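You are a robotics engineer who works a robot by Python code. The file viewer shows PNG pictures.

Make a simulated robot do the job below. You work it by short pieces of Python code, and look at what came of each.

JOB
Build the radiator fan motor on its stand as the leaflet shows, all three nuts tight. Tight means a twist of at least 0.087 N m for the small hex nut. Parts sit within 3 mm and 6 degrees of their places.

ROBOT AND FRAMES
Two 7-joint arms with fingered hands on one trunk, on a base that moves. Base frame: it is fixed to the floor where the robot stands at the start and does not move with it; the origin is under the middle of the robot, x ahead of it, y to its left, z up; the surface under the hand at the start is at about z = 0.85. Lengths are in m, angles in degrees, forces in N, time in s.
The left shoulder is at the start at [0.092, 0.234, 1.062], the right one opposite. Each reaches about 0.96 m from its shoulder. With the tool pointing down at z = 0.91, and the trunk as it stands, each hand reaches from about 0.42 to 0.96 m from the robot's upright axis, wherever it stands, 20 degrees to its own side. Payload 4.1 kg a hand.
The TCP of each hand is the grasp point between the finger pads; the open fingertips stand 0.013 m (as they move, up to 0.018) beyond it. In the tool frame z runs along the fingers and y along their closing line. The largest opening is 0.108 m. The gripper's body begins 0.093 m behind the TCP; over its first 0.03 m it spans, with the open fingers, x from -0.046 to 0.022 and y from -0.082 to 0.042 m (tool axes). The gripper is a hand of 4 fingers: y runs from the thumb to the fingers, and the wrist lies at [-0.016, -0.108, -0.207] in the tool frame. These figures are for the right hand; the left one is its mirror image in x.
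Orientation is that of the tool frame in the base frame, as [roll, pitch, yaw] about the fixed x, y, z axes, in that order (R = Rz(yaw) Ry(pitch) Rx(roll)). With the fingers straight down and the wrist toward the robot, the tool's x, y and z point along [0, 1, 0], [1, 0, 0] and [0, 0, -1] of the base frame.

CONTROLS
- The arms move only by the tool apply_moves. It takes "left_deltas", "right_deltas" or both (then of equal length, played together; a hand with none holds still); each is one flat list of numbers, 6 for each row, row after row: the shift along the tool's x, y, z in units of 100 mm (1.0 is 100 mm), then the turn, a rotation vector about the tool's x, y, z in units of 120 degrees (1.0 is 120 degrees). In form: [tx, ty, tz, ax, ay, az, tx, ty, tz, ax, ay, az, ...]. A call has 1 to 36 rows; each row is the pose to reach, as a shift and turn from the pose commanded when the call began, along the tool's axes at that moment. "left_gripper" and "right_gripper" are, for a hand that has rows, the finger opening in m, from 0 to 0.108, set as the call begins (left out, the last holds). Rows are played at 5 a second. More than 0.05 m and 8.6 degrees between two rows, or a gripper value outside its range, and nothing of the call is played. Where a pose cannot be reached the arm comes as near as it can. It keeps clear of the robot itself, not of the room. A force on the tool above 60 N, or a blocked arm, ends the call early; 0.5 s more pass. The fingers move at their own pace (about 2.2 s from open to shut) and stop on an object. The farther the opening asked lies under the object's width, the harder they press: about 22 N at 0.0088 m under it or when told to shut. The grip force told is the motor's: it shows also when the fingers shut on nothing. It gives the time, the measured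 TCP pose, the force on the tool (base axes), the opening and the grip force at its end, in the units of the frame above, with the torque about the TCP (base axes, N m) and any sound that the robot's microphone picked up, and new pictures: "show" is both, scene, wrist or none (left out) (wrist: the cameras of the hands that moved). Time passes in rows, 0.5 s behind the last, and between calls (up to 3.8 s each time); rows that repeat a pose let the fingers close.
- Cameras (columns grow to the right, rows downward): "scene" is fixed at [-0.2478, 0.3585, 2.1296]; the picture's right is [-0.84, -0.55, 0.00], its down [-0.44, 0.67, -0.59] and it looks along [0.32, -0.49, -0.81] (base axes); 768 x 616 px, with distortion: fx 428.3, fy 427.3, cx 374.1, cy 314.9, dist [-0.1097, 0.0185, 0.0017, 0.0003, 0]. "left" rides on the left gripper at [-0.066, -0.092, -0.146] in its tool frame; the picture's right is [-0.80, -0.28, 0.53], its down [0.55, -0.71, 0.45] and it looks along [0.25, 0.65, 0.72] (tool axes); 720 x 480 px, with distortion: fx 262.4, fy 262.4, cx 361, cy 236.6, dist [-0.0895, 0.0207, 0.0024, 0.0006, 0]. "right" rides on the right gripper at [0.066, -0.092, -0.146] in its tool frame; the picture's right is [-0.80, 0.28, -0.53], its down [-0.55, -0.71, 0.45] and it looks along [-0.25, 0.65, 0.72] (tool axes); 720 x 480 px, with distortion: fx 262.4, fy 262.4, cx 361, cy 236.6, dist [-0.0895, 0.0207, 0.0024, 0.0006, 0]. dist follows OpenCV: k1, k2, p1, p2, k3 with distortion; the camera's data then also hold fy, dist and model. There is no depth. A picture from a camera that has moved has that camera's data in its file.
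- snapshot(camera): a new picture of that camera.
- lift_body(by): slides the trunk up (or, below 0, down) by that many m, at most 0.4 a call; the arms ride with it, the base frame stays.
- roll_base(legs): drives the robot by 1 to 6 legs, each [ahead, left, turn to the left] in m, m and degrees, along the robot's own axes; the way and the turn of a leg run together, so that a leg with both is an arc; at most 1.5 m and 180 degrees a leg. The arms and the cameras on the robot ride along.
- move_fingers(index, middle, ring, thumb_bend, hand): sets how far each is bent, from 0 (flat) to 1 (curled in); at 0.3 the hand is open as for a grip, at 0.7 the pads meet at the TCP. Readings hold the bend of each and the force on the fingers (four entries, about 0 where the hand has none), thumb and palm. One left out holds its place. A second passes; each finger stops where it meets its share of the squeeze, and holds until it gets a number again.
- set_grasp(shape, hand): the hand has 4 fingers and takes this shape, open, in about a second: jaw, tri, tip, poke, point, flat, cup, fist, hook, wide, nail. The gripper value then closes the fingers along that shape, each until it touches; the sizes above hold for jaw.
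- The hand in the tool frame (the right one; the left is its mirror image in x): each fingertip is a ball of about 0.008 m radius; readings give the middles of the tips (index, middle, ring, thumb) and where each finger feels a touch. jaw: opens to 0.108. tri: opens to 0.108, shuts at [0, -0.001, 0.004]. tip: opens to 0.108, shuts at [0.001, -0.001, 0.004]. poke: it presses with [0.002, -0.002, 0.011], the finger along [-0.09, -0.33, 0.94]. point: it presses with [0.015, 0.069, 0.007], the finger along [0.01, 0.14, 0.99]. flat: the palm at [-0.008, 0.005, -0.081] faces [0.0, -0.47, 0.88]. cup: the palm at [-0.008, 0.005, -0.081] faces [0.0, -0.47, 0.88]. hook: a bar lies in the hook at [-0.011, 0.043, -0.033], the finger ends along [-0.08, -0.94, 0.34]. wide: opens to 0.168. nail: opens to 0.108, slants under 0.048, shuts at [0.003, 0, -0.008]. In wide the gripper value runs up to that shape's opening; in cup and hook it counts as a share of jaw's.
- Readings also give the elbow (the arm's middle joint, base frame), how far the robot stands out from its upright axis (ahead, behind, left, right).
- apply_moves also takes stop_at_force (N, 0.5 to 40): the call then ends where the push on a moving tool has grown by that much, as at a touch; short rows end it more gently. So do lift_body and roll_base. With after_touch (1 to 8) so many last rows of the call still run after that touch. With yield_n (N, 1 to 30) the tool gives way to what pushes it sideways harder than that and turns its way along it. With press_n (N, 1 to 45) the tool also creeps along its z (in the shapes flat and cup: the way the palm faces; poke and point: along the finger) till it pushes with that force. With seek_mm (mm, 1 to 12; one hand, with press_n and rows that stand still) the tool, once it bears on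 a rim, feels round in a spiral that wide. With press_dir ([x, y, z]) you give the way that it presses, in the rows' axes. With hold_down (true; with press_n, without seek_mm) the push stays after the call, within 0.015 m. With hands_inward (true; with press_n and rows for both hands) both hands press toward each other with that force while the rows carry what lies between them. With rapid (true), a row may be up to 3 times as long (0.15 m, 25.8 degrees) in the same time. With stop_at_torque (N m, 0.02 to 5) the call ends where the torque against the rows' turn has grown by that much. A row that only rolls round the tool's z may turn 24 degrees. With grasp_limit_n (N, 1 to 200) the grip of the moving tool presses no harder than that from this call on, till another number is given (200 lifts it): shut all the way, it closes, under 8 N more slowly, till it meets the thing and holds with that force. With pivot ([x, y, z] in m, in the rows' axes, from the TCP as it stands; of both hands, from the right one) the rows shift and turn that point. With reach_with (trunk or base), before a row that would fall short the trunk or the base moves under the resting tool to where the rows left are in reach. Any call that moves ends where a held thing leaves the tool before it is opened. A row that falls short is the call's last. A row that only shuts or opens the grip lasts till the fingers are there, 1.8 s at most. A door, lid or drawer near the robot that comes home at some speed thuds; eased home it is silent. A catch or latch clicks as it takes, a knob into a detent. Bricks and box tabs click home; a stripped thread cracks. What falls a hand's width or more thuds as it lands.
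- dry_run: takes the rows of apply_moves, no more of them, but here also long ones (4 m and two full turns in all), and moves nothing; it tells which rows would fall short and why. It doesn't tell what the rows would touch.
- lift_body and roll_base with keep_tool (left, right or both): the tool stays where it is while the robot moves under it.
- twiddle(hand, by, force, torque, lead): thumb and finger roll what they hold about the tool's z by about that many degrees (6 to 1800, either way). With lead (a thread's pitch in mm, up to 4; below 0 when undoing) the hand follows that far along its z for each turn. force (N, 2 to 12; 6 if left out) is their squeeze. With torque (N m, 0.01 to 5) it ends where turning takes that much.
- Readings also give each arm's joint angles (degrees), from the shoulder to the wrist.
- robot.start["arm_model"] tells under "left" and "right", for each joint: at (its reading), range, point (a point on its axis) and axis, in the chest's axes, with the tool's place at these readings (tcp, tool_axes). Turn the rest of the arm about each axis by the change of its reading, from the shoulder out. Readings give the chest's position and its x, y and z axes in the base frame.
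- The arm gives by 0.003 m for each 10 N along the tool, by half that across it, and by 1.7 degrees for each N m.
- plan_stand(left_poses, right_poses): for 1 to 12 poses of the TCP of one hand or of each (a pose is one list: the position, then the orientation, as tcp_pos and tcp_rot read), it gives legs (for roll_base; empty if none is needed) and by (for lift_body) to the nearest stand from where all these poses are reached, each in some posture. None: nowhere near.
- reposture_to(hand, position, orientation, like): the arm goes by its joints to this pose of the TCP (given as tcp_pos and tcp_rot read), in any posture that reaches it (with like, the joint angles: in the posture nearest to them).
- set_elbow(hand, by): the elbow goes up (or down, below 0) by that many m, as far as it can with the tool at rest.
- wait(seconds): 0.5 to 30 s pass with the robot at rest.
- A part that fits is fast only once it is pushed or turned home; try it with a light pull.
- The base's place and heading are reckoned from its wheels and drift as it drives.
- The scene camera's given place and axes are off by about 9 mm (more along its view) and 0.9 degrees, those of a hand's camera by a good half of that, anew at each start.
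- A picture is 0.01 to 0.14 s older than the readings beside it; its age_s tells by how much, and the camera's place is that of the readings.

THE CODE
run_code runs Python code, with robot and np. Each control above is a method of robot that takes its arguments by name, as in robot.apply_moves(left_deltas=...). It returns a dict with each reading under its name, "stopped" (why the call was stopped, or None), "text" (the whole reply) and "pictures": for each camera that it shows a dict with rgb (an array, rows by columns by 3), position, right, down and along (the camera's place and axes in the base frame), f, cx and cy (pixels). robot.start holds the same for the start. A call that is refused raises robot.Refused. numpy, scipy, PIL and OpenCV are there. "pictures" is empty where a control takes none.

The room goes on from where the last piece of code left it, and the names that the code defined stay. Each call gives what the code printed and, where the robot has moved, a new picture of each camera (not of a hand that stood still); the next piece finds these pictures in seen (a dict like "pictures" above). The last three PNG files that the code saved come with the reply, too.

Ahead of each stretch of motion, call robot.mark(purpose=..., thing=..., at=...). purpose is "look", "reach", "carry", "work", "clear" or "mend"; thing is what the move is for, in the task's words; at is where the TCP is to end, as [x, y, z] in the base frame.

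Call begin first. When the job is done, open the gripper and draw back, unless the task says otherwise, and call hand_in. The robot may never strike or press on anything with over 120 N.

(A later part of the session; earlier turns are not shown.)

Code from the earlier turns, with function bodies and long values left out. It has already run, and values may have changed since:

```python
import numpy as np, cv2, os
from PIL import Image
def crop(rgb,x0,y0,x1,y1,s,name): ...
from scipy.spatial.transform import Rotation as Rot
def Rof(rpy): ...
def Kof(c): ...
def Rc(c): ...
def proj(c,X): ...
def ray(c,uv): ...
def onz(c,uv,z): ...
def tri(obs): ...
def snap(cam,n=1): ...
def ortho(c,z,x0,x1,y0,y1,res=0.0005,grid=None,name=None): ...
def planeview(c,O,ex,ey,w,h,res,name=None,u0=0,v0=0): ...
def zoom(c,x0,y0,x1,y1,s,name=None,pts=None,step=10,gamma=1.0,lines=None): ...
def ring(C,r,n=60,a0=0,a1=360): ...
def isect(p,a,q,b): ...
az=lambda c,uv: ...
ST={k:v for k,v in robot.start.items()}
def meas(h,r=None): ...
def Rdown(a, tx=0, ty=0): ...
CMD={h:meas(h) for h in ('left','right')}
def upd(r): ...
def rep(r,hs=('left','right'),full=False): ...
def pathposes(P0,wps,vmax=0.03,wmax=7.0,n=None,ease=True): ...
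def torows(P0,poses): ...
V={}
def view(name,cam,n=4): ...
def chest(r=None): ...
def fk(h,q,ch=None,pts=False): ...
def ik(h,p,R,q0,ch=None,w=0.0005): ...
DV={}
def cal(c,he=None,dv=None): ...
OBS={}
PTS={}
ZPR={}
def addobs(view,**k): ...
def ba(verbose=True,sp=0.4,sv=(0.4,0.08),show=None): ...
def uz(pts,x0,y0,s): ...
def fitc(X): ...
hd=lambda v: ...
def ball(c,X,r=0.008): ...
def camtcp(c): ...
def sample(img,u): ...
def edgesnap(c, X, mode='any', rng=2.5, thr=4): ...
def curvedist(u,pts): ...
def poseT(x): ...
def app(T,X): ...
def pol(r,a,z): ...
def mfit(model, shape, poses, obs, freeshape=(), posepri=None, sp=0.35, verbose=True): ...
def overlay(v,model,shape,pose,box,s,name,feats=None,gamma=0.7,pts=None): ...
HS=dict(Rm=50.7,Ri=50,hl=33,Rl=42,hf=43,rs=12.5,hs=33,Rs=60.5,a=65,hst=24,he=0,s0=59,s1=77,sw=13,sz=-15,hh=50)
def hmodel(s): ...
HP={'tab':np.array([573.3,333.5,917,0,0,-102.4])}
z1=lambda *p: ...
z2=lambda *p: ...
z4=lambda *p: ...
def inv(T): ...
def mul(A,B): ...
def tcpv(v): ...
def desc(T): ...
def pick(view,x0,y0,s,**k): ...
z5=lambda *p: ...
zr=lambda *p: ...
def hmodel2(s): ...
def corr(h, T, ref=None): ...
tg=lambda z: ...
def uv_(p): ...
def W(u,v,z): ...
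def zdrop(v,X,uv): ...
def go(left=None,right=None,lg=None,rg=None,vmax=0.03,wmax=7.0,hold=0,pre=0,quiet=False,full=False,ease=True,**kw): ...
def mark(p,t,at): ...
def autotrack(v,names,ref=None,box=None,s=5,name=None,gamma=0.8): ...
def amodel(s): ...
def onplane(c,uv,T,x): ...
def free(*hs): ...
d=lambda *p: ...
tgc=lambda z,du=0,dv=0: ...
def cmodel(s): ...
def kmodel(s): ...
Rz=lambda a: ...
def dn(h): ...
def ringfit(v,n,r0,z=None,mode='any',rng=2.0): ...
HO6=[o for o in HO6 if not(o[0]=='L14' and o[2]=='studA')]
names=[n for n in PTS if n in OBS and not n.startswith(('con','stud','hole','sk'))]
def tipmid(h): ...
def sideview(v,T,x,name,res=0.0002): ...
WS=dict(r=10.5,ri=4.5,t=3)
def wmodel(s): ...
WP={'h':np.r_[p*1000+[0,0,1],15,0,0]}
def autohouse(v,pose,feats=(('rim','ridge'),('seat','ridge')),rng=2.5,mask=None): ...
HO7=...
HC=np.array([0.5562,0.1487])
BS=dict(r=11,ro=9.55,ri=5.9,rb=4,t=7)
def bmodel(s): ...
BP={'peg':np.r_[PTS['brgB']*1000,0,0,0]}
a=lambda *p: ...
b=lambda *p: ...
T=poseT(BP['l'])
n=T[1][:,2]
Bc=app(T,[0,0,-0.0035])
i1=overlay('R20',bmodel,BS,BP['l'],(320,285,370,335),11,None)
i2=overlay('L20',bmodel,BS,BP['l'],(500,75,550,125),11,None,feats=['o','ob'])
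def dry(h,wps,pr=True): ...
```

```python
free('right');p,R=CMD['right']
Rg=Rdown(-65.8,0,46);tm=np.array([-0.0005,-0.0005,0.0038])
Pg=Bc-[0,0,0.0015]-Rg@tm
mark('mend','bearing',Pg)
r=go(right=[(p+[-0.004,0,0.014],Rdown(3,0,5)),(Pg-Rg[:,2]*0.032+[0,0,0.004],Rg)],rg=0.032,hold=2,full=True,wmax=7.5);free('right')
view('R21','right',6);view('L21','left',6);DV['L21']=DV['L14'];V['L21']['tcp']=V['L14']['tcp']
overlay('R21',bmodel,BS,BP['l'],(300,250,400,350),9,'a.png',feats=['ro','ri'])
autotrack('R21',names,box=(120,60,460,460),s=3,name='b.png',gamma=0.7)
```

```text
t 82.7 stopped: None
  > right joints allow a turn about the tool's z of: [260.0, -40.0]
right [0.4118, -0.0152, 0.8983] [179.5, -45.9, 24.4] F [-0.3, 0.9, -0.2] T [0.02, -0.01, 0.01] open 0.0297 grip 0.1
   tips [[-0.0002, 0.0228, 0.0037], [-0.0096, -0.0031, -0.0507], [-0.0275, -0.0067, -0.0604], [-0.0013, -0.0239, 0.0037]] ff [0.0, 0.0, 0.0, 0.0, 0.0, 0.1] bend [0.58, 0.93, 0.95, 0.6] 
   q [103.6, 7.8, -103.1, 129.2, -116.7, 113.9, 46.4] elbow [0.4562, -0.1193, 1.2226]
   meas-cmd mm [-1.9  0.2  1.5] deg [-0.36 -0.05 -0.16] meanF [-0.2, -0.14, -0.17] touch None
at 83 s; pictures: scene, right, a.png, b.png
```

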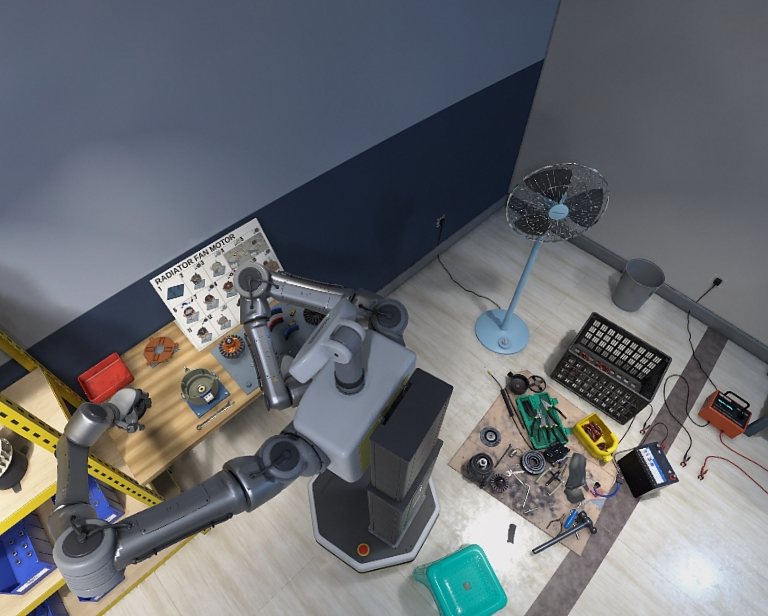

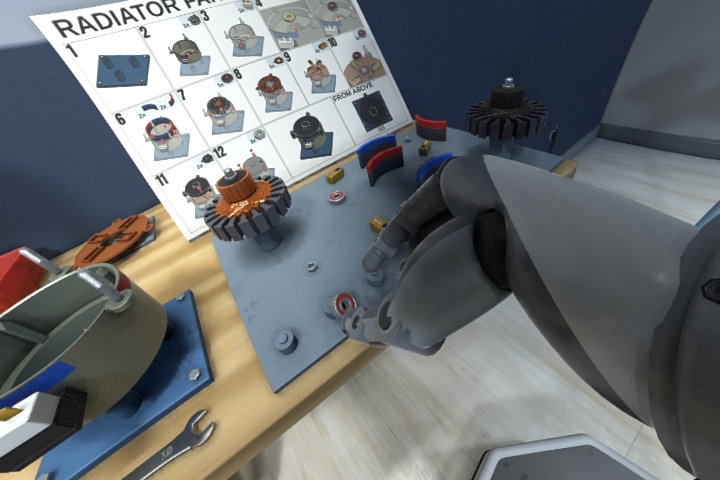

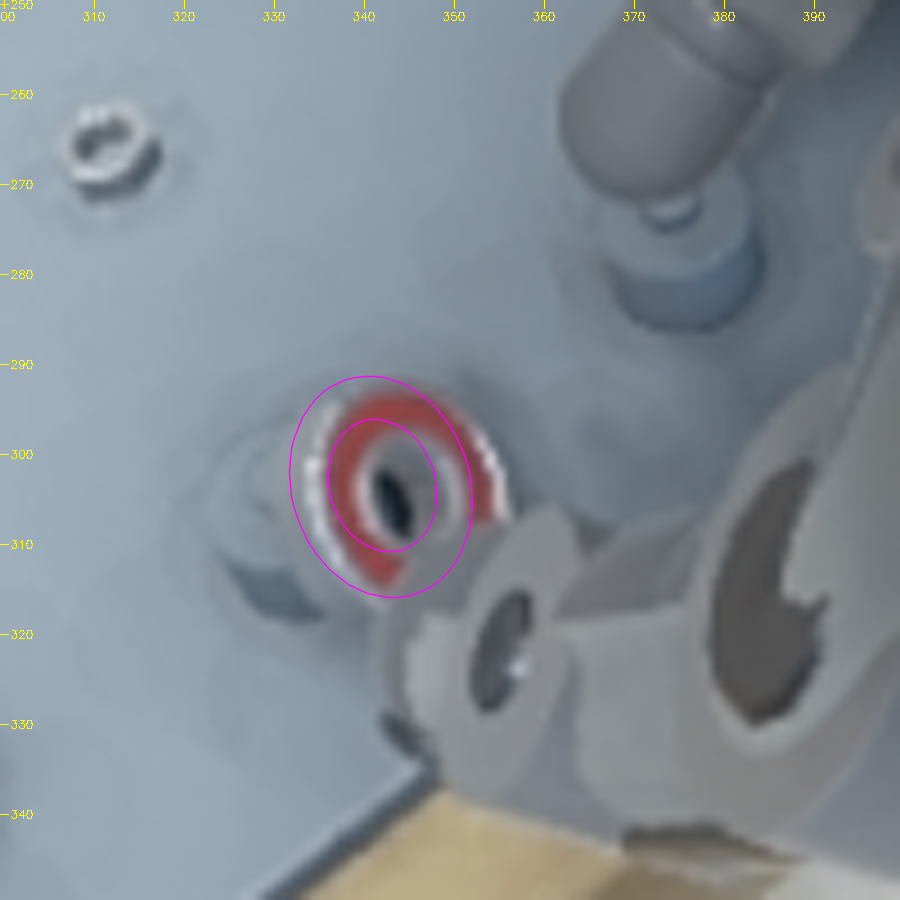

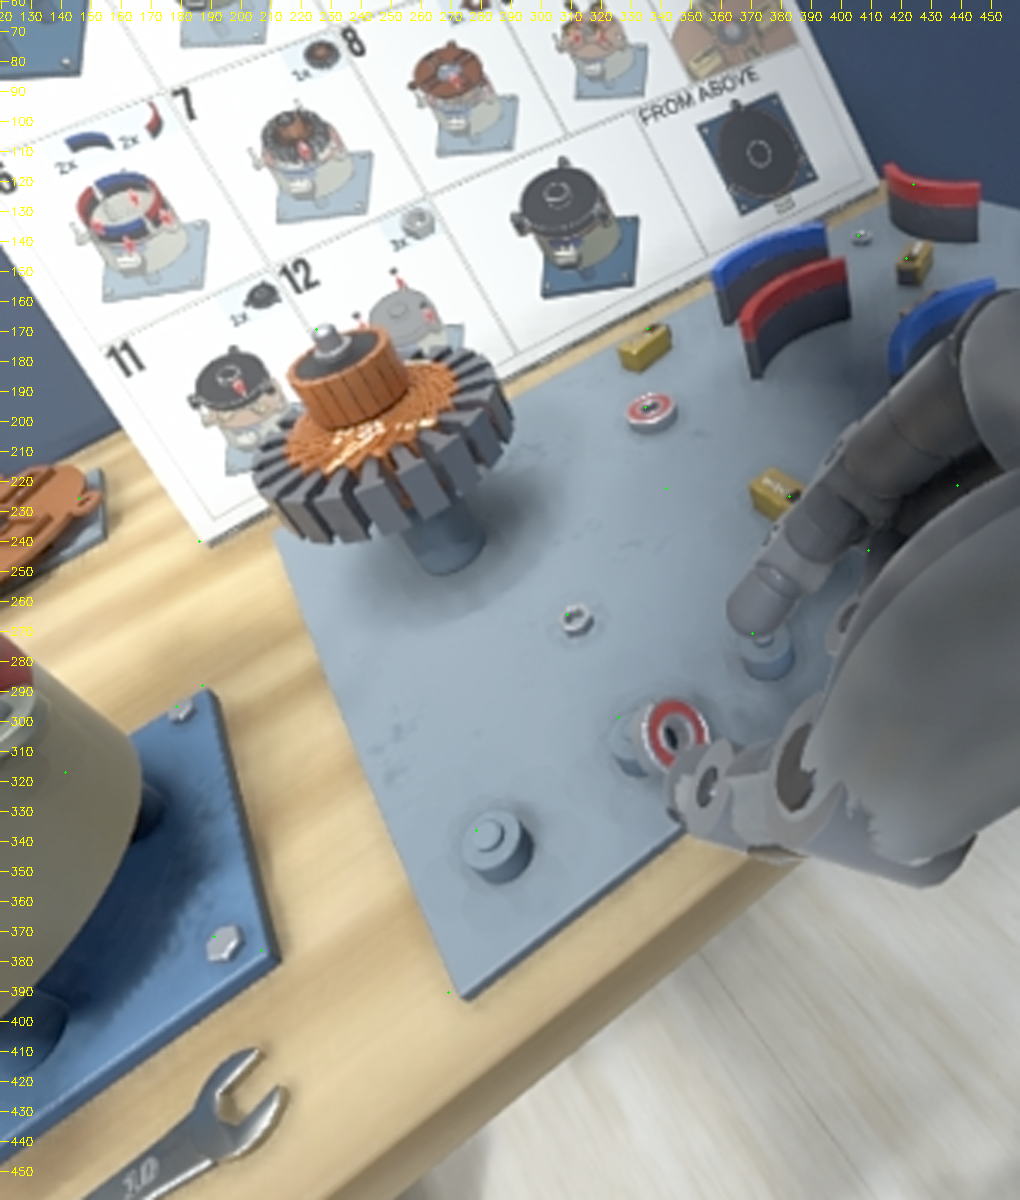

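```python
pick('R21',120,60,3,scrFR=(224,942),scrBR=(180,709),plFR=(273,957),plBR=(209,689),matFL=(462,995),peg1=(487,832),nutB=(575,616),brgA=(651,408),nutA=(862,235),br3w=(913,261),br2w=(655,331),shaft=(325,331),bpR=(84,498))
OBS['nutB']['R21']=uz([(103,140)],300,250,9)[0]
ba(verbose=True,show=('mat','peg','nut','wash','scr'))
a=lambda *p:uz(p,320,285,16);b=lambda *p:uz(p,500,75,16);d=lambda *p:uz(p,300,250,9)
DV['L20']=DV['L21']=DV['L14']
obsB=[('R20','l','ro',a((168,530),(185,455),(240,390),(320,345),(400,330),(575,510),(550,575),(490,630),(410,665),(330,678),(250,655),(190,600))),('R20','l','ri',a((240,530),(265,465),(320,415),(390,393),(505,510),(480,565),(420,605),(340,615),(270,590))),
('R20','l','ob',a((165,325),(230,270),(310,235),(380,228))),('R20','l','bb',a((300,492),(360,498),(420,475))),
('R21','l','ro',d((325,480),(338,420),(385,392),(440,405),(478,455),(494,510),(335,535),(372,585))),('R21','l','ri',d((355,490),(365,445),(395,425),(440,445),(468,495),(375,548)))]
mfit(bmodel,BS,BP,obsB,posepri={'l':(BP['l'].copy(),[10,10,10,50,50,.01])})
T=poseT(BP['l']);n=T[1][:,2];Bc=app(T,[0,0,-0.0035]);print('centre',Bc,'normal',n,'tilt',np.degrees(np.arccos(n[2])),'azimuth',hd(n),'lowest',app(T,bmodel(BS)['ob']/1000)[:,2].min())
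```

```text
left [-2.15  1.8  -3.43  0.55  0.07  0.33] +- [0.41 0.43 0.61 0.08 0.08 0.06]
right [-0.12 -0.54  5.97 -0.11 -0.1  -0.19] +- [0.47 0.42 0.62 0.07 0.08 0.06]
scene [ 6.28 -6.34 -6.23  0.17 -0.08 -0.45] +- [4.81 4.87 4.03 0.18 0.21 0.13]
L0 23 rms 0.20 [ 0.45 -0.2   0.22 -0.05 -0.08 -0.03] []
L1 19 rms 0.18 [ 0.36  0.05 -0.33  0.03 -0.05  0.04] []
L10 14 rms 0.50 [-1.24  0.28  0.47 -0.06  0.08  0.12] [('scrBR', array([-0.2,  1.5])), ('plFR', array([1.6, 0.1]))]
L14 6 rms 0.25 [-0.18  0.03 -0.1   0.02  0.   -0.01] []
L2 15 rms 0.12 [-0.66  0.35 -0.11  0.01  0.02 -0.04] []
L5 21 rms 0.21 [-0.09  0.24 -0.38  0.09 -0.01  0.03] []
L7 17 rms 0.24 [-0.01 -0.16 -0.26  0.04 -0.01 -0.06] []
L8 4 rms 0.19 [ 0.09 -0.06 -0.06  0.02 -0.01 -0.04] []
L9 11 rms 0.35 [ 0.23 -0.03 -0.11  0.01 -0.   -0.04] []
R0 7 rms 0.15 [-0.08 -0.22  0.25 -0.02  0.01 -0.01] []
R1 28 rms 0.25 [ 0.17 -0.1  -0.31  0.01  0.03  0.05] []
R11 16 rms 0.20 [ 0.11  0.01  0.39  0.02 -0.03 -0.03] []
R14 13 rms 0.19 [ 0.   -0.06  0.12 -0.01  0.    0.01] []
R18 7 rms 0.30 [ 0.02 -0.43  0.04  0.   -0.04 -0.04] []
R21 13 rms 0.35 [ 0.87  0.36  0.36  0.02 -0.02 -0.01] []
R3 17 rms 0.21 [-0.05 -0.06 -0.18 -0.04  0.01  0.05] []
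S0 23 rms 0.25 [0.] []
scrBL [0.6157 0.1899 0.8627] [0.5 0.3 1.3]
scrBR [0.5924 0.0866 0.8616] [0.4 0.3 0.6]
scrFR [0.497  0.1079 0.8621] [0.3 0.3 0.6]
scrFL [0.5203 0.2113 0.8618] [0.3 0.2 0.8]
wash [ 0.5133 -0.0836  0.8602] [0.4 0.3 0.6]
nutA [ 0.5658 -0.289   0.8607] [0.6 0.6 0.9]
matBR [ 0.5779 -0.3674  0.8573] [0.8 1.  1.4]
matFL [0.4376 0.0731 0.8556] [0.3 0.3 0.6]
peg1 [0.4562 0.0438 0.8683] [0.3 0.3 0.6]
peg3 [ 0.4365 -0.0438  0.8679] [0.3 0.3 0.6]
peg4 [ 0.4266 -0.0879  0.8677] [0.4 0.4 0.6]
nutB [ 0.4983 -0.0207  0.8614] [0.4 0.3 0.6]
peg5 [ 0.4179 -0.1263  0.8677] [0.4 0.4 0.7]
nutC [ 0.4188 -0.1979  0.8595] [0.5 0.6 1. ]
   R20 ro 12 mean -0.27 rms 0.42
   R20 ri 9 mean 0.42 rms 0.53
   R20 ob 4 mean -0.43 rms 0.47
   R20 bb 3 mean 0.61 rms 0.63
   R21 ro 8 mean -0.33 rms 0.52
   R21 ri 6 mean 0.65 rms 0.73
l [435.87  -6.24 866.24  21.68 -44.84   0.  ] +- [0.64 0.3  1.09 1.14 1.39 0.01]
centre [ 0.4383 -0.0051  0.864 ] normal [-0.6877 -0.3326  0.6453] tilt 49.81016394435683 azimuth -154.1933061717532 lowest 0.8533224899972206
at 83 s; pictures: none, as the robot has not moved
```

```python
ZPR['matFL']=(0.8558,0.4)
mfit(bmodel,BS,BP,obsB+[('L20','l','ob',b((385,455),(440,510),(500,555),(560,585))),('L20','l','o',b((445,375),(625,510)))],posepri={'l':([435,-6,868.7,21,-45,0],[10,10,.4,50,50,.01])},verbose=False)
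T=poseT(BP['l']);n=T[1][:,2];Bc=app(T,[0,0,-0.0035]);print('centre',Bc,'tilt',np.degrees(np.arccos(n[2])),'azimuth',hd(n),'lowest',app(T,bmodel(BS)['ob']/1000)[:,2].min())
off=meas('right')[0]-tcpv('R21')[0]
Rg=Rdown(hd(n)+90,0,46);tm=np.array([0.0003,-0.0005,0.0037])
Pg=Bc+n*0.0005-Rg@tm+off*0.5
r=go(right=[(Pg-Rg[:,2]*0.012,Rg),(Pg,Rg)],vmax=0.006,stop_at_force=2.5,full=True,hold=1)
print('bearing centre in tool',meas('right')[1].T@(Bc+off*0.5-meas('right')[0]))
view('R22','right',6);view('L22','left',6);DV['L22']=DV['L14'];V['L22']['tcp']=V['L14']['tcp']
c=cal('R22');p,R=meas('right')
i1=overlay('R22',bmodel,BS,BP['l'],(330,250,400,330),9,None,feats=['ro','ri']);i2=overlay('L22',bmodel,BS,BP['l'],(495,70,565,150),9,None,feats=['o'])
Image.fromarray(np.hstack([i1,i2])).save('a.png')
```

```text
l [434.09  -5.43 869.18  23.32 -46.2   -0.  ] +- [0.14 0.09 0.2  0.76 1.02 0.01]
centre [ 0.4365 -0.0042  0.867 ] tilt 51.74974489495135 azimuth -153.2198748741487 lowest 0.8562048364920806
t 85.1 stopped: stopped in row 9 (right hand): the force on the tool changed by as much as was asked; the commanded pose now lies on the row's line, as far along as the tool got
  > right joints allow a turn about the tool's z of: [280.0, -30.0]
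  > stopped in row 9 (right hand): the force on the tool changed by as much as was asked; the commanded pose now lies on the row's line, as far along as the tool got
right [0.4331, -0.0062, 0.8692] [-179.9, -46.4, 26.7] F [-0.9, -0.8, -0.5] T [0.01, -0.06, 0.04] open 0.0337 grip 0.0
   tips [[-0.0002, 0.0228, 0.0037], [-0.0096, -0.0031, -0.0507], [-0.0275, -0.0067, -0.0604], [-0.0017, -0.0255, 0.0029]] ff [0.0, 0.0, 0.1, 0.0, 0.1, 0.0] bend [0.58, 0.93, 0.95, 0.57] 
   q [108.3, 4.9, -110.8, 125.7, -119.4, 103.5, 47.4] elbow [0.4423, -0.0956, 1.2404]
   meas-cmd mm [0. 0. 0.] deg [0. 0. 0.] meanF None touch None
bearing centre in tool [ 0.0007 -0.0003  0.0042]
at 85 s; pictures: scene, right, a.png
```

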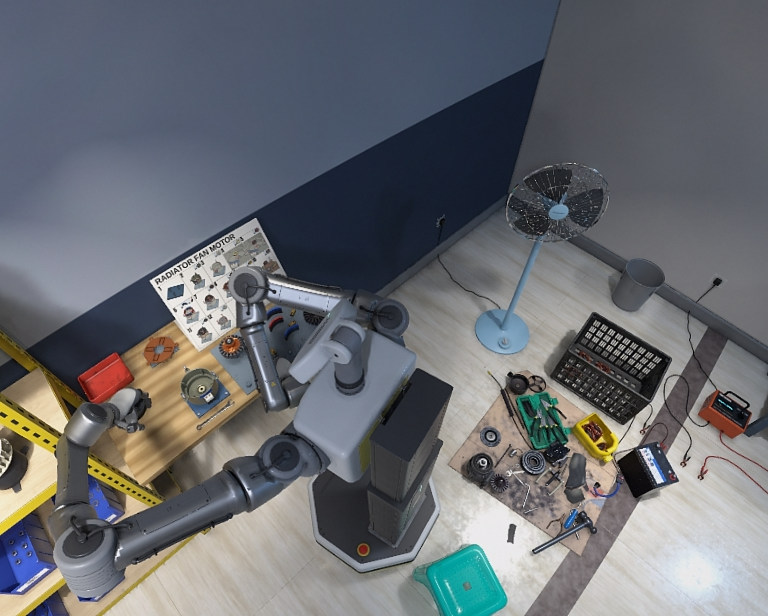

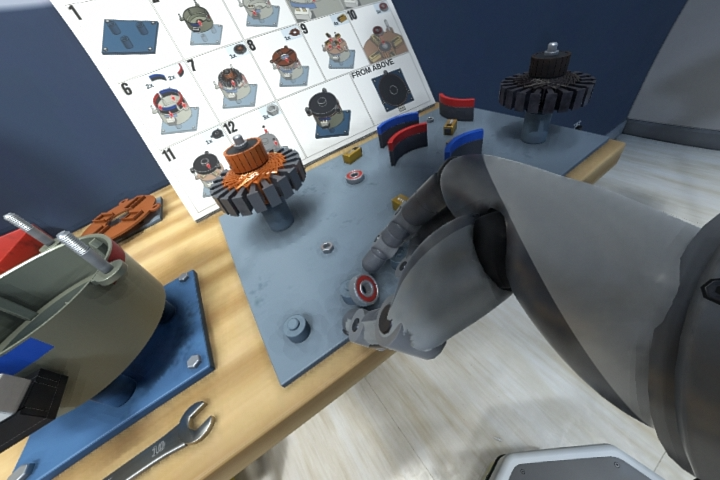

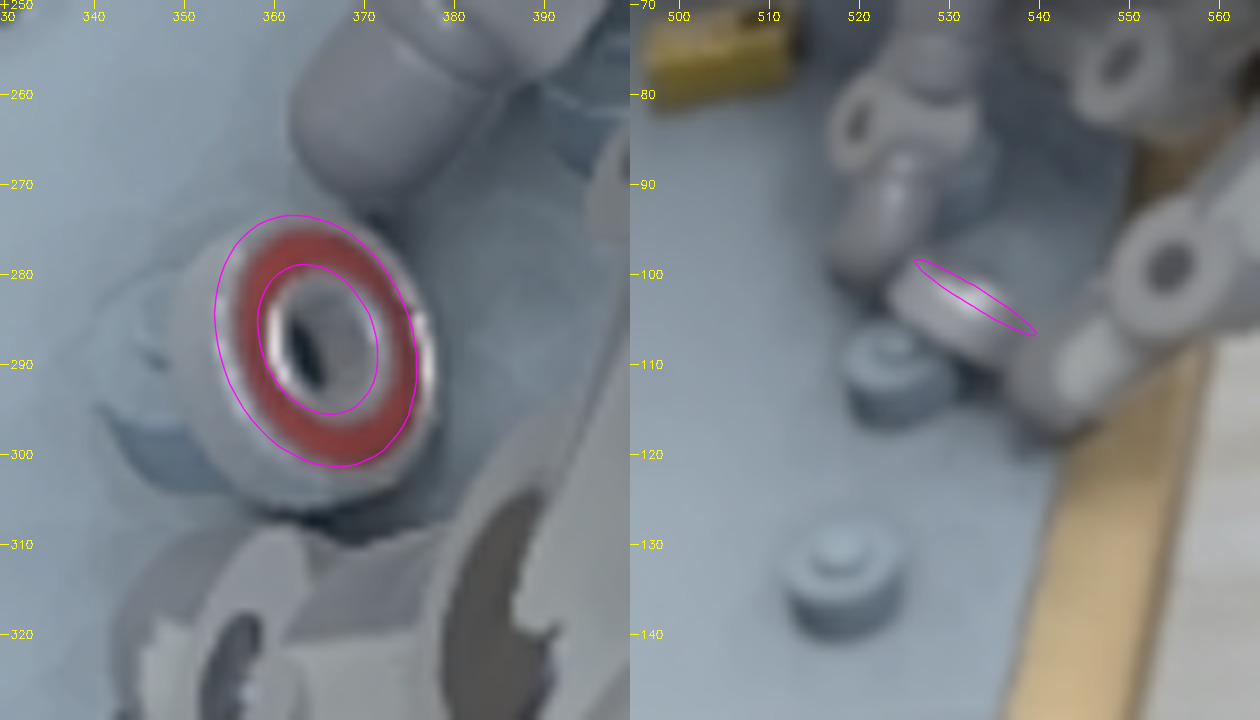

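```python
free('right')
r=go(right=[CMD['right']],rg=0.0,grasp_limit_n=8,hold=4,full=True)
p,R=CMD['right']
r=go(right=[(p+[-0.004,-0.002,0.012],R)],vmax=0.004,ease=False,hold=1,full=True);free('right')
view('R23','right',6);view('L23','left',6);DV['L23']=DV['L14'];V['L23']['tcp']=V['L14']['tcp']
Image.fromarray(np.hstack([zoom(V['R23'],330,250,400,330,9,gamma=0.7),zoom(V['L23'],495,60,565,140,9,gamma=0.7)])).save('a.png')
```

```text
t 87.2 stopped: None
  > right joints allow a turn about the tool's z of: [280.0, -30.0]
right [0.4329, -0.0062, 0.8692] [-179.9, -46.4, 26.7] F [0.6, -0.5, 0.3] T [0.01, 0.02, 0.0] open 0.0183 grip 7.9
   tips [[0.0012, 0.0155, 0.0044], [-0.0099, -0.0038, -0.0603], [-0.0268, -0.0056, -0.0689], [0.0008, -0.0188, 0.0031]] ff [7.1, 0.0, 0.0, 0.0, 7.0, 0.0] bend [0.64, 0.99, 1.0, 0.63] 
   q [108.3, 4.9, -110.8, 125.6, -119.4, 103.5, 47.4] elbow [0.4434, -0.0932, 1.2408]
   meas-cmd mm [-0.2  0.   0. ] deg [ 0. -0.  0.] meanF [-0.1, -0.21, -0.04] touch [[0.0002, 0.0106, 0.0039], None, None, [-0.0007, -0.0114, 0.0031]]
t 88.7 stopped: None
  > right joints allow a turn about the tool's z of: [280.0, -30.0]
right [0.4299, -0.0091, 0.881] [-179.9, -46.4, 26.7] F [-0.3, -0.2, 0.4] T [-0.04, 0.01, 0.03] open 0.0183 grip 7.4
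   tips [[0.0012, 0.0155, 0.0044], [-0.0102, -0.0021, -0.0629], [-0.0269, -0.0043, -0.0706], [0.0008, -0.0188, 0.0031]] ff [7.0, 0.1, 0.0, 0.0, 7.0, 0.1] bend [0.64, 1.0, 1.0, 0.63] 
   q [109.3, 5.7, -109.6, 127.3, -118.2, 104.1, 47.7] elbow [0.4424, -0.0993, 1.2457]
   meas-cmd mm [ 0.8 -0.9 -0.2] deg [ 0. -0.  0.] meanF None touch [[0.001, 0.0102, 0.0037], None, None, [-0.0005, -0.0108, 0.003]]
at 89 s; pictures: scene, right, a.png
```

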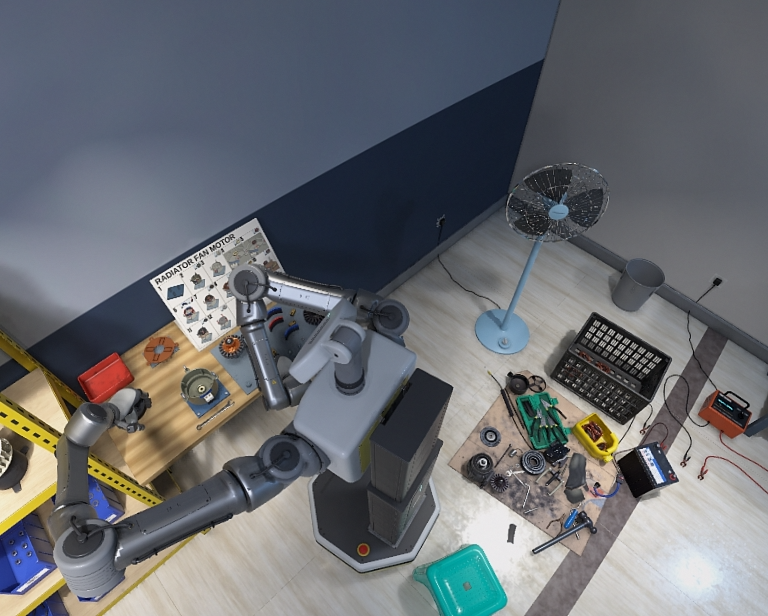

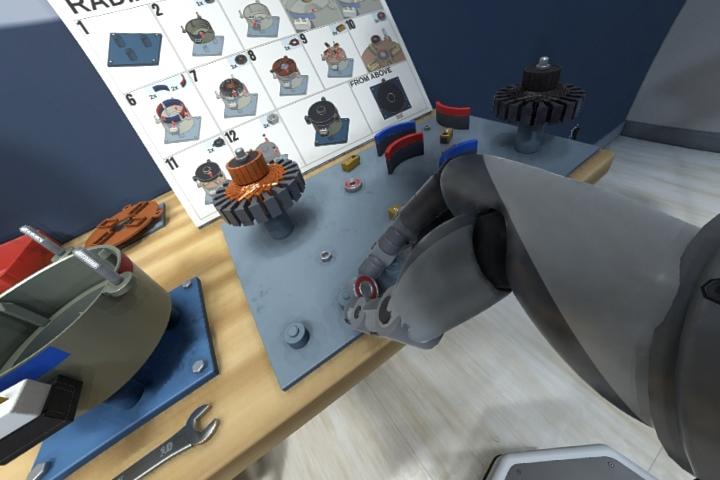

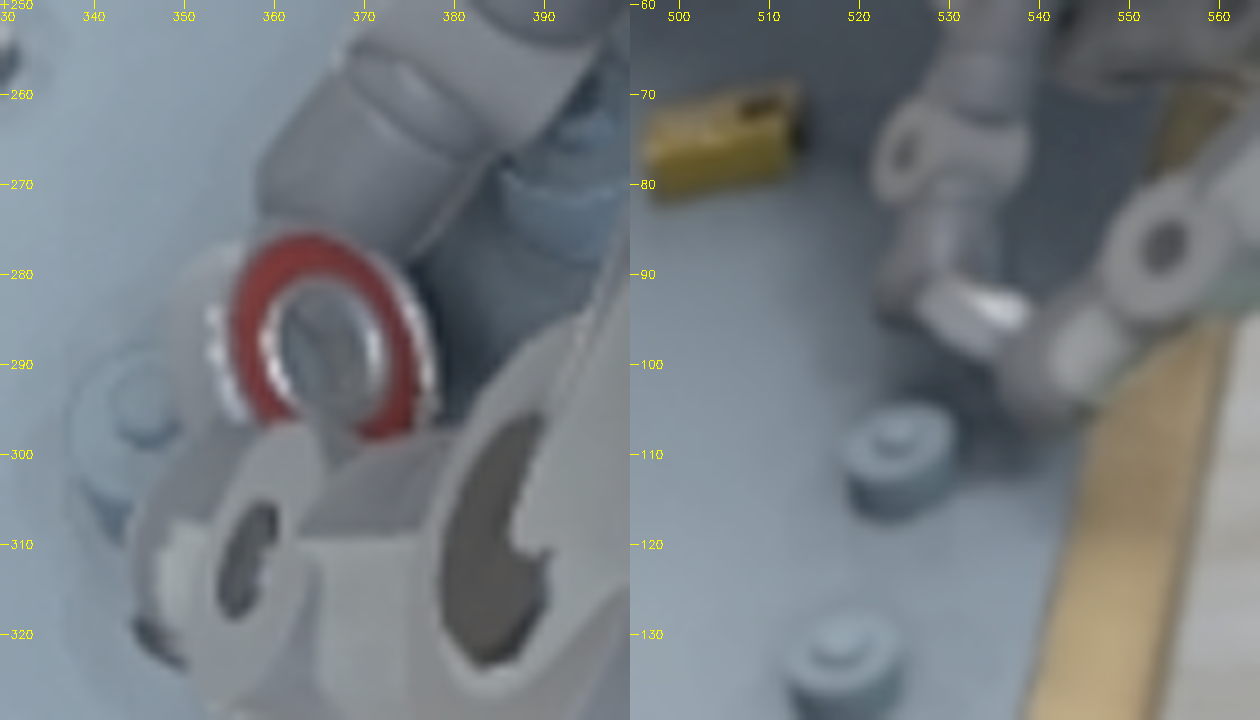

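```python
Rb2=Rdown(-5,0,-5);bc=np.array([0.0,-0.0005,0.004])
P=np.r_[HC,0.918]-Rb2@bc
mark('carry','bearing',P-[0,0,0.012])
p,R=CMD['right']
r=go(right=[(p+[0.004,0.003,0.025],Rdown(-58,0,40)),((0.475,0.045,0.97),Rdown(-30,0,15)),((0.54,0.13,0.994),Rdown(-10,0,-2)),(P+[0,-0.001,0.04],Rb2),(P,Rb2)],vmax=0.022,wmax=7.5,hold=1,full=True);free('right')
view('R24','right');view('L24','left');DV['L24']=DV['L14'];V['L24']['tcp']=V['L14']['tcp']
zoom(V['R24'],290,200,440,380,6,'a.png',gamma=0.6);zoom(V['L24'],395,140,465,215,12,'b.png',gamma=0.6)
```

```text
t 93.0 stopped: None
  > right joints allow a turn about the tool's z of: [60.0, -70.0]
right [0.5549, 0.1495, 0.9223] [-179.8, 5.0, 85.1] F [0.5, 0.3, -0.3] T [0.0, 0.0, 0.01] open 0.0183 grip 8.4
   tips [[0.0012, 0.0155, 0.0044], [-0.0102, -0.0021, -0.0629], [-0.0269, -0.0043, -0.0706], [0.0008, -0.0188, 0.0031]] ff [6.9, 0.1, 0.0, 0.0, 6.9, 0.0] bend [0.64, 1.0, 1.0, 0.63] 
   q [117.2, 12.0, -104.0, 84.3, -98.6, 69.3, -76.9] elbow [0.4293, -0.1189, 1.3148]
   meas-cmd mm [-1.8  0.5  0.3] deg [0.02 0.2  0.08] meanF None touch [[0.0009, 0.0107, 0.0049], None, None, [-0.0002, -0.0108, 0.0031]]
at 93 s; pictures: scene, right, a.png, b.png
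```

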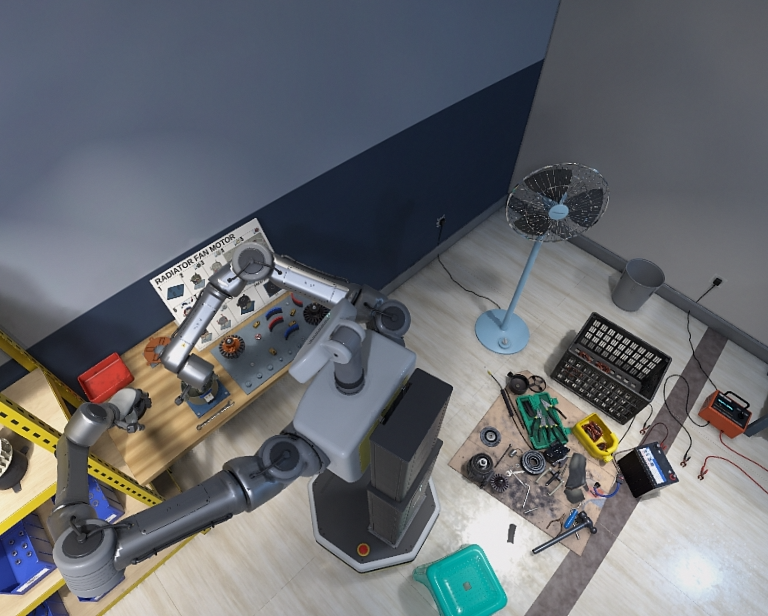

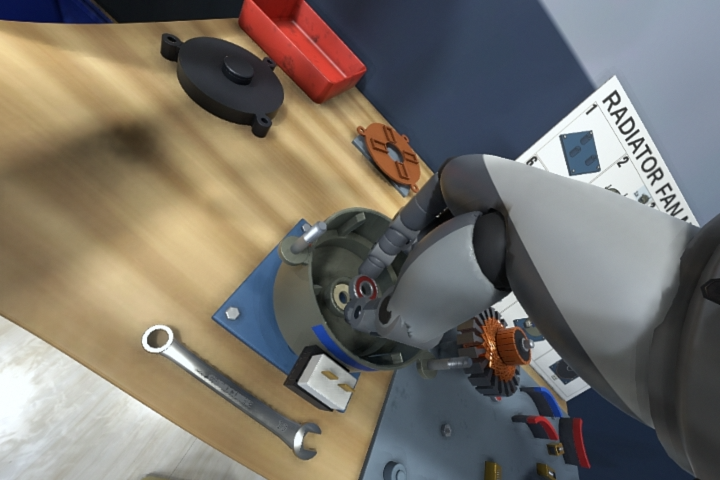

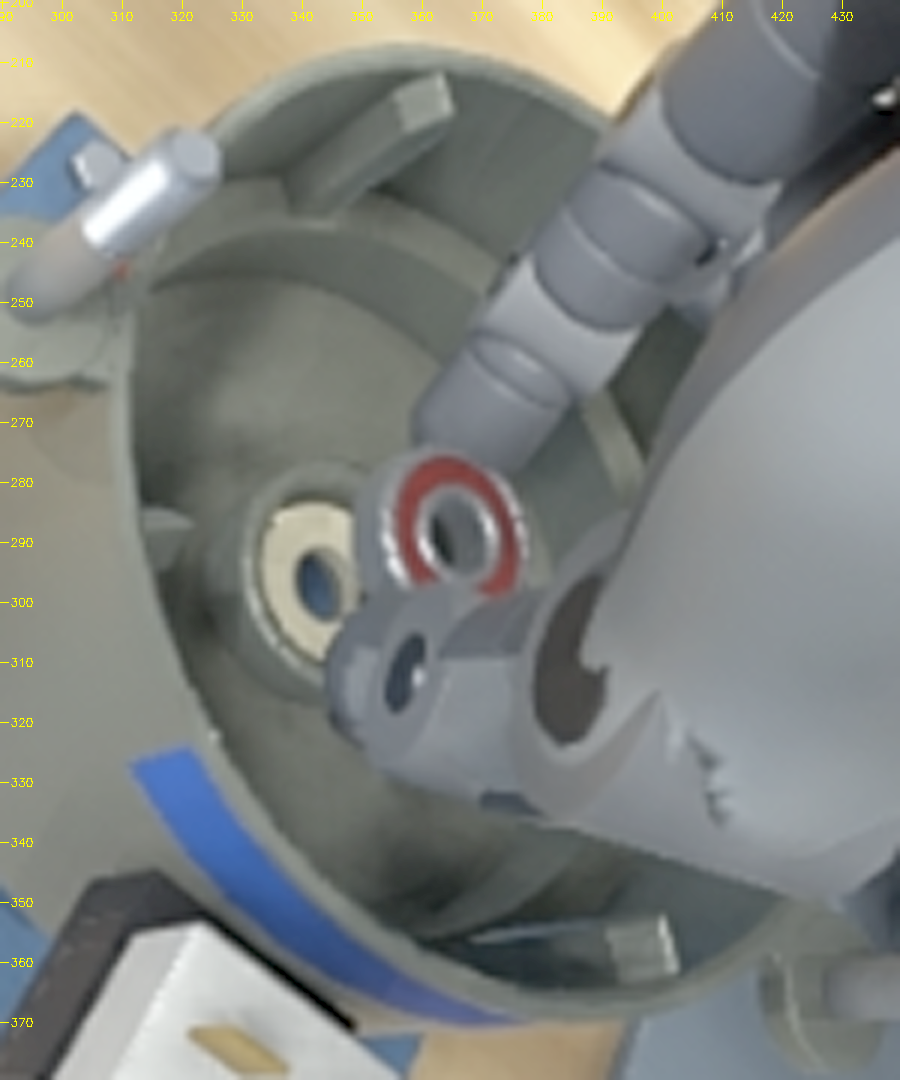

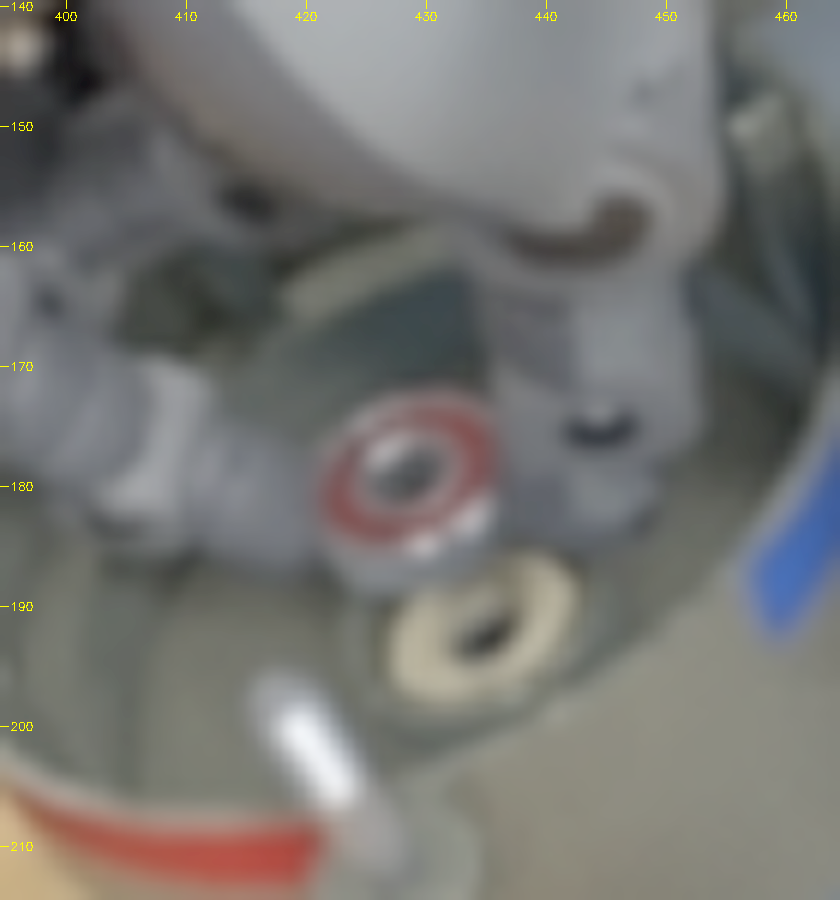

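```python
pick('R24',290,200,6,scrBL=(99,166))
def autofit(model,shape,poses,pn,specs,pri,iters=3,freeshape=(),masks=None):
    for it in range(iters):
        ob=[]
        for v,f,mode,rng,thr in specs:
            u=edgesnap(cal(v),app(poseT(poses[pn]),model(shape)[f]/1000),mode,rng if it==0 else min(rng,1.5),thr)
            if masks and v in masks: u=u[masks[v](u)]
            if len(u)>2: ob.append((v,pn,f,u))
        import io,contextlib
        if it<iters-1:
            with contextlib.redirect_stdout(io.StringIO()): mfit(model,shape,poses,ob,posepri={pn:pri},verbose=False,freeshape=freeshape)
        else: mfit(model,shape,poses,ob,posepri={pn:pri},freeshape=freeshape)
a=lambda *p:uz(p,290,200,6);b=lambda *p:uz(p,395,140,12)
p,R=meas('right');BP['h']=np.r_[(p+R@[0,-0.0005,0.0005])*1000,0,0,0]
mfit(bmodel,BS,BP,[('R24','h','ro',a((397,520),(405,480),(430,457),(470,460),(500,490),(520,535),(518,575),(405,565))),('R24','h','ri',a((418,525),(428,495),(452,484),(482,500),(498,535),(492,570),(428,562))),('R24','h','ob',a((357,530),(362,495),(385,465))),
('L24','h','ro',b((323,505),(340,460),(390,418),(445,402),(488,418),(494,455),(455,505),(400,540),(350,542))),('L24','h','ob',b((345,582),(390,595),(440,580)))],posepri={'h':(BP['h'].copy(),[5,5,5,20,20,.01])})
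WP['s']=np.array([556.,149,894,0,0,0.])
mfit(wmodel,WS,WP,[('R24','s','o',a((259,560),(268,522),(295,502),(330,503),(265,605),(290,642),(318,660))),('R24','s','i',a((294,575),(302,552),(320,547),(303,607))),('L24','s','o',b((390,660),(405,615),(520,556),(560,558),(578,590),(555,645),(500,690),(440,704),(402,690)))],posepri={'s':(WP['s'].copy(),[5,5,5,2,2,.01])})
T=poseT(BP['h']);print('bearing bottom centre',app(T,[0,0,-0.007]),'in tool',R.T@(app(T,[0,0,-0.0035])-p))
```

```text
R24 ro 8 mean -0.10 rms 0.31
   R24 ri 7 mean 0.43 rms 0.67
   R24 ob 3 mean -1.05 rms 1.16
   L24 ro 9 mean -0.23 rms 0.68
   L24 ob 3 mean -0.74 rms 1.04
h [553.78 149.02 922.03   4.27   1.95  -0.  ] +- [0.47 0.48 0.74 1.   1.3  0.01]
   R24 o 7 mean -0.15 rms 0.22
   R24 i 4 mean 0.44 rms 0.70
   L24 o 9 mean -0.10 rms 0.60
s [554.44 150.28 896.16   1.75   2.83  -0.  ] +- [0.48 0.51 0.92 1.48 1.24 0.01]
bearing bottom centre [0.5535 0.1495 0.9151] in tool [ 0.     -0.0012  0.0038]
at 93 s; pictures: none, as the robot has not moved
```

```python
for v in ('R10',): DV[v]=DV['R1']
mfit(hmodel2,HS,HP,HO6+HO7,freeshape=['Rm','Ri','hl','Rl','hf','rs','hs','Rs','a','hst','he','hb','hh'],posepri={'st':(np.r_[HP['st'][:3],0,0,HP['st'][5]],[5,5,5,.1,.1,2])},verbose=False)
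HP['t']=HP['st'].copy()
o24=[('R24','t','rim',a((235,130),(300,72),(380,47),(460,53),(540,82),(600,120),(122,390),(130,490),(160,620),(215,745),(300,865),(400,955),(520,1008),(620,1012),(720,975))),('R24','t','seat',a((247,555),(256,500),(252,600),(275,650))),('R24','t','studB',a((195,158))[0]),('R24','t','floor',a((170,285),(240,276),(330,292),(420,340))),('R24','t','ledge',a((180,262),(250,230),(330,226),(420,252)))]
mfit(hmodel2,HS,HP,o24,posepri={'t':(HP['st'].copy(),[5,5,.5,.1,.1,.3])})
T=poseT(HP['t'])
for z in (893,894,895,896): print(z,onz(cal('R24'),proj(cal('R24'),poseT(WP['s'])[0]),z/1000),onz(cal('L24'),proj(cal('L24'),poseT(WP['s'])[0]),z/1000))
```

```text
{'Rm': '51.87+-0.10', 'Ri': '49.89+-0.56', 'hl': '29.47+-0.48', 'Rl': '42.11+-0.48', 'hf': '46.04+-0.74', 'rs': '13.55+-0.10', 'hs': '40.67+-0.30', 'Rs': '60.69+-0.10', 'a': '65.01+-0.14', 'hst': '29.49+-0.23', 'he': '1.07+-0.25', 'hb': '50.67+-0.28', 'hh': '48.74+-0.65'}
st [556.41 148.32 936.97   0.03   0.05 167.42] +- [0.1  0.08 0.16 0.07 0.08 0.1 ]
   R24 rim 15 mean -0.62 rms 1.16
   R24 seat 4 mean 0.50 rms 0.68
   R24 studB 2 [ 0.7 -0.4]
   R24 floor 4 mean -0.03 rms 0.35
   R24 ledge 4 mean 0.46 rms 0.57
t [556.22 148.96 936.97   0.14   0.07 168.07] +- [0.16 0.13 0.25 0.08 0.09 0.19]
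893 [0.5561 0.1486 0.893 ] [0.5557 0.1479 0.893 ]
894 [0.5556 0.1491 0.894 ] [0.5553 0.1487 0.894 ]
895 [0.555  0.1497 0.895 ] [0.5549 0.1494 0.895 ]
896 [0.5545 0.1502 0.896 ] [0.5545 0.1502 0.896 ]
at 93 s; pictures: none, as the robot has not moved
```

```python
HC=np.array([0.5563,0.1487]);HP['st']=np.array([556.3,148.7,937,0,0,167.4])
p,R=CMD['right'];Rn=Rot.from_rotvec(np.radians([-3.0,-1.2,0])).as_matrix()@R
bc=np.array([0,-0.0006,0.0038]);P=np.r_[HC,0.9015]-Rn@bc
r=go(right=[(P+[0,0,0.009],Rn),(P,Rn)],vmax=0.003,wmax=1.5,ease=False,stop_at_force=2,full=True)
p,R=meas('right');print('bearing centre',p+R@bc)
view('R25','right');view('L25','left');DV['L25']=DV['L14'];V['L25']['tcp']=V['L14']['tcp']
c=cal('R25');T=poseT(HP['st'])
i1=zoom(c,330,250,400,330,9,gamma=0.6,lines=[proj(c,ring(np.r_[HC,0.8963],0.0135))]);c=cal('L25');i2=zoom(c,400,145,470,225,9,gamma=0.6,lines=[proj(c,ring(np.r_[HC,0.8963],0.0135))])
Image.fromarray(np.hstack([i1,i2])).save('a.png')
```

```text
t 95.0 stopped: stopped in row 6 (right hand): the force on the tool changed by as much as was asked; the commanded pose now lies on the row's line, as far along as the tool got
  > right joints allow a turn about the tool's z of: [40.0, -70.0]
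  > stopped in row 6 (right hand): the force on the tool changed by as much as was asked; the commanded pose now lies on the row's line, as far along as the tool got
right [0.5582, 0.1486, 0.909] [178.7, 8.1, 84.8] F [-0.7, -0.8, 1.1] T [-0.01, -0.03, -0.03] open 0.0183 grip 8.2
   tips [[0.0012, 0.0155, 0.0044], [-0.0102, -0.0021, -0.0629], [-0.0269, -0.0043, -0.0706], [-0.0001, -0.0173, 0.0034]] ff [7.2, 0.0, 0.0, 0.0, 8.3, 0.0] bend [0.64, 1.0, 1.0, 0.63] 
   q [116.9, 9.1, -105.4, 82.2, -99.2, 70.9, -77.4] elbow [0.4281, -0.1018, 1.3096]
   meas-cmd mm [0. 0. 0.] deg [0. 0. 0.] meanF None touch [[0.0016, 0.0099, 0.0039], None, None, [-0.0002, -0.0123, 0.0042]]
bearing centre [0.5576 0.1481 0.9052]
at 95 s; pictures: scene, right, a.png
```

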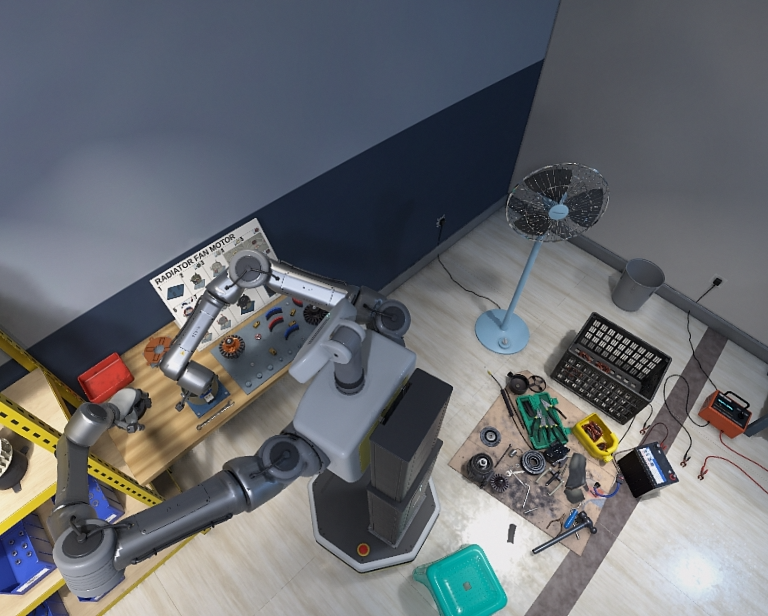

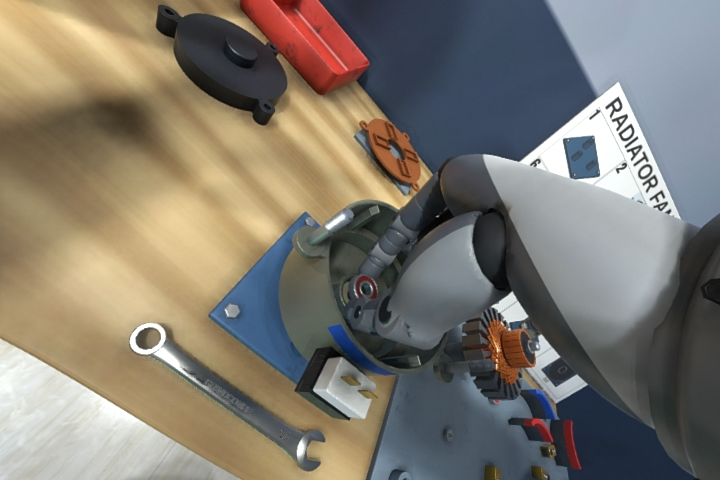

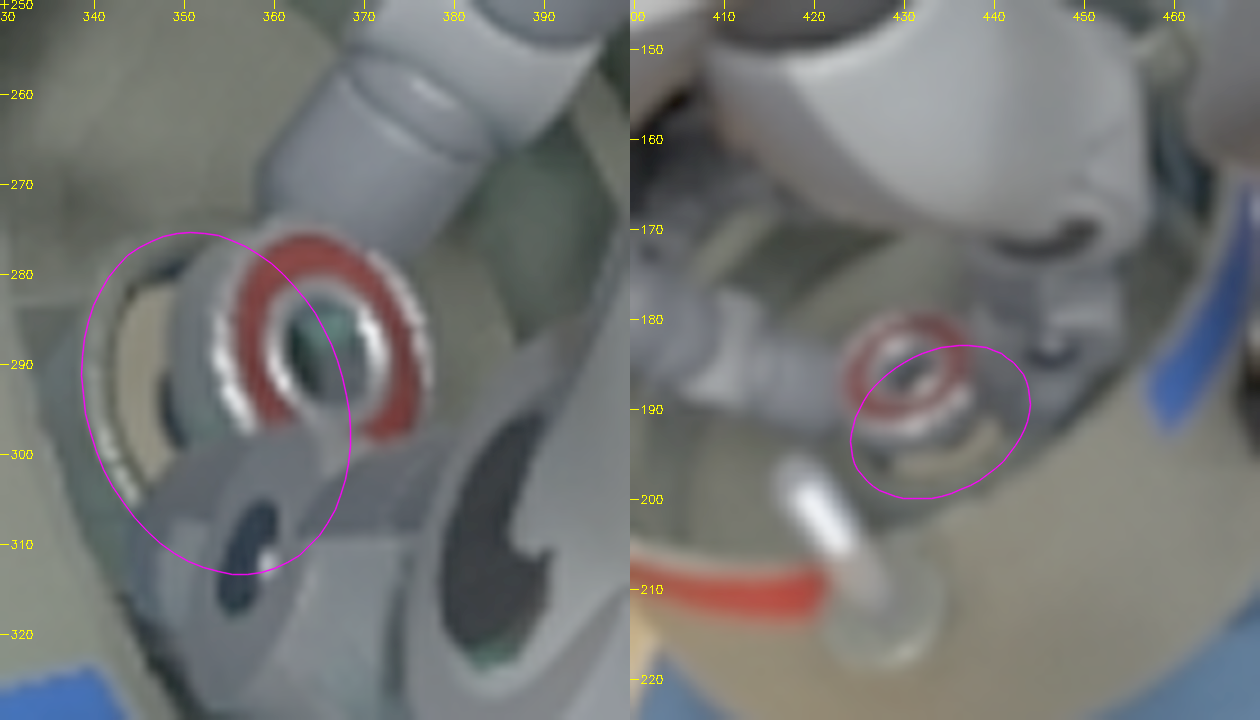

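```python
a=lambda *p:uz(p,330,250,9);b=lambda *p:uz(np.array(p)-[630,0],400,145,9)
BP['h']=np.r_[(p+R@[0,-0.0005,0.0005])*1000,0,0,0]
mfit(bmodel,BS,BP,[('R25','h','ro',a((232,340),(243,275),(275,240),(320,235),(370,268),(405,325),(420,390),(412,428),(243,400))),('R25','h','ri',a((263,345),(277,298),(312,278),(355,298),(385,345),(383,400),(280,395))),('R25','h','ob',a((170,350),(175,300),(205,252),(185,420))),
('L25','h','ro',b((846,385),(860,350),(895,322),(935,316),(962,333),(964,360),(935,395),(895,417),(860,413))),('L25','h','ob',b((870,452),(910,462),(950,440)))],posepri={'h':(BP['h'].copy(),[5,5,.7,20,20,.01])})
print('bearing bottom',app(poseT(BP['h']),[0,0,-0.007]),'mid',app(poseT(BP['h']),[0,0,-0.0035]))
HP['t']=HP['st'].copy()
autofit(hmodel2,HS,HP,'t',[('R25','rim','ridge',3,14),('L25','rim','ridge',2,14)],(HP['st'].copy(),[3,3,.3,.1,.1,.01]))
X=onz(cal('R25'),a((92,370),(100,430),(130,495),(115,290)),0.8963);print(np.linalg.norm(X[:,:2]-HC,axis=1))
X=onz(cal('R25'),a((116,370),(125,420),(145,470),(125,310)),0.893);print(np.linalg.norm(X[:,:2]-HC,axis=1))
```

```text
R25 ro 9 mean -0.03 rms 0.39
   R25 ri 7 mean 0.60 rms 0.72
   R25 ob 4 mean -0.80 rms 0.96
   L25 ro 9 mean -0.47 rms 0.63
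   L25 ob 3 mean -0.29 rms 0.44
h [557.53 147.7  907.79   0.84   2.36  -0.  ] +- [0.37 0.39 0.53 1.   1.41 0.01]
bearing bottom [0.5572 0.1478 0.9008] mid [0.5574 0.1478 0.9043]
   R25 rim 37 mean 0.21 rms 0.55
   L25 rim 34 mean 0.05 rms 0.55
t [557.62 149.59 937.63  -0.02  -0.01 167.4 ] +- [0.12 0.15 0.19 0.1  0.09 0.01]
[0.0125 0.0125 0.0126 0.0124]
[0.008  0.0072 0.0076 0.0097]
at 95 s; pictures: none, as the robot has not moved
```

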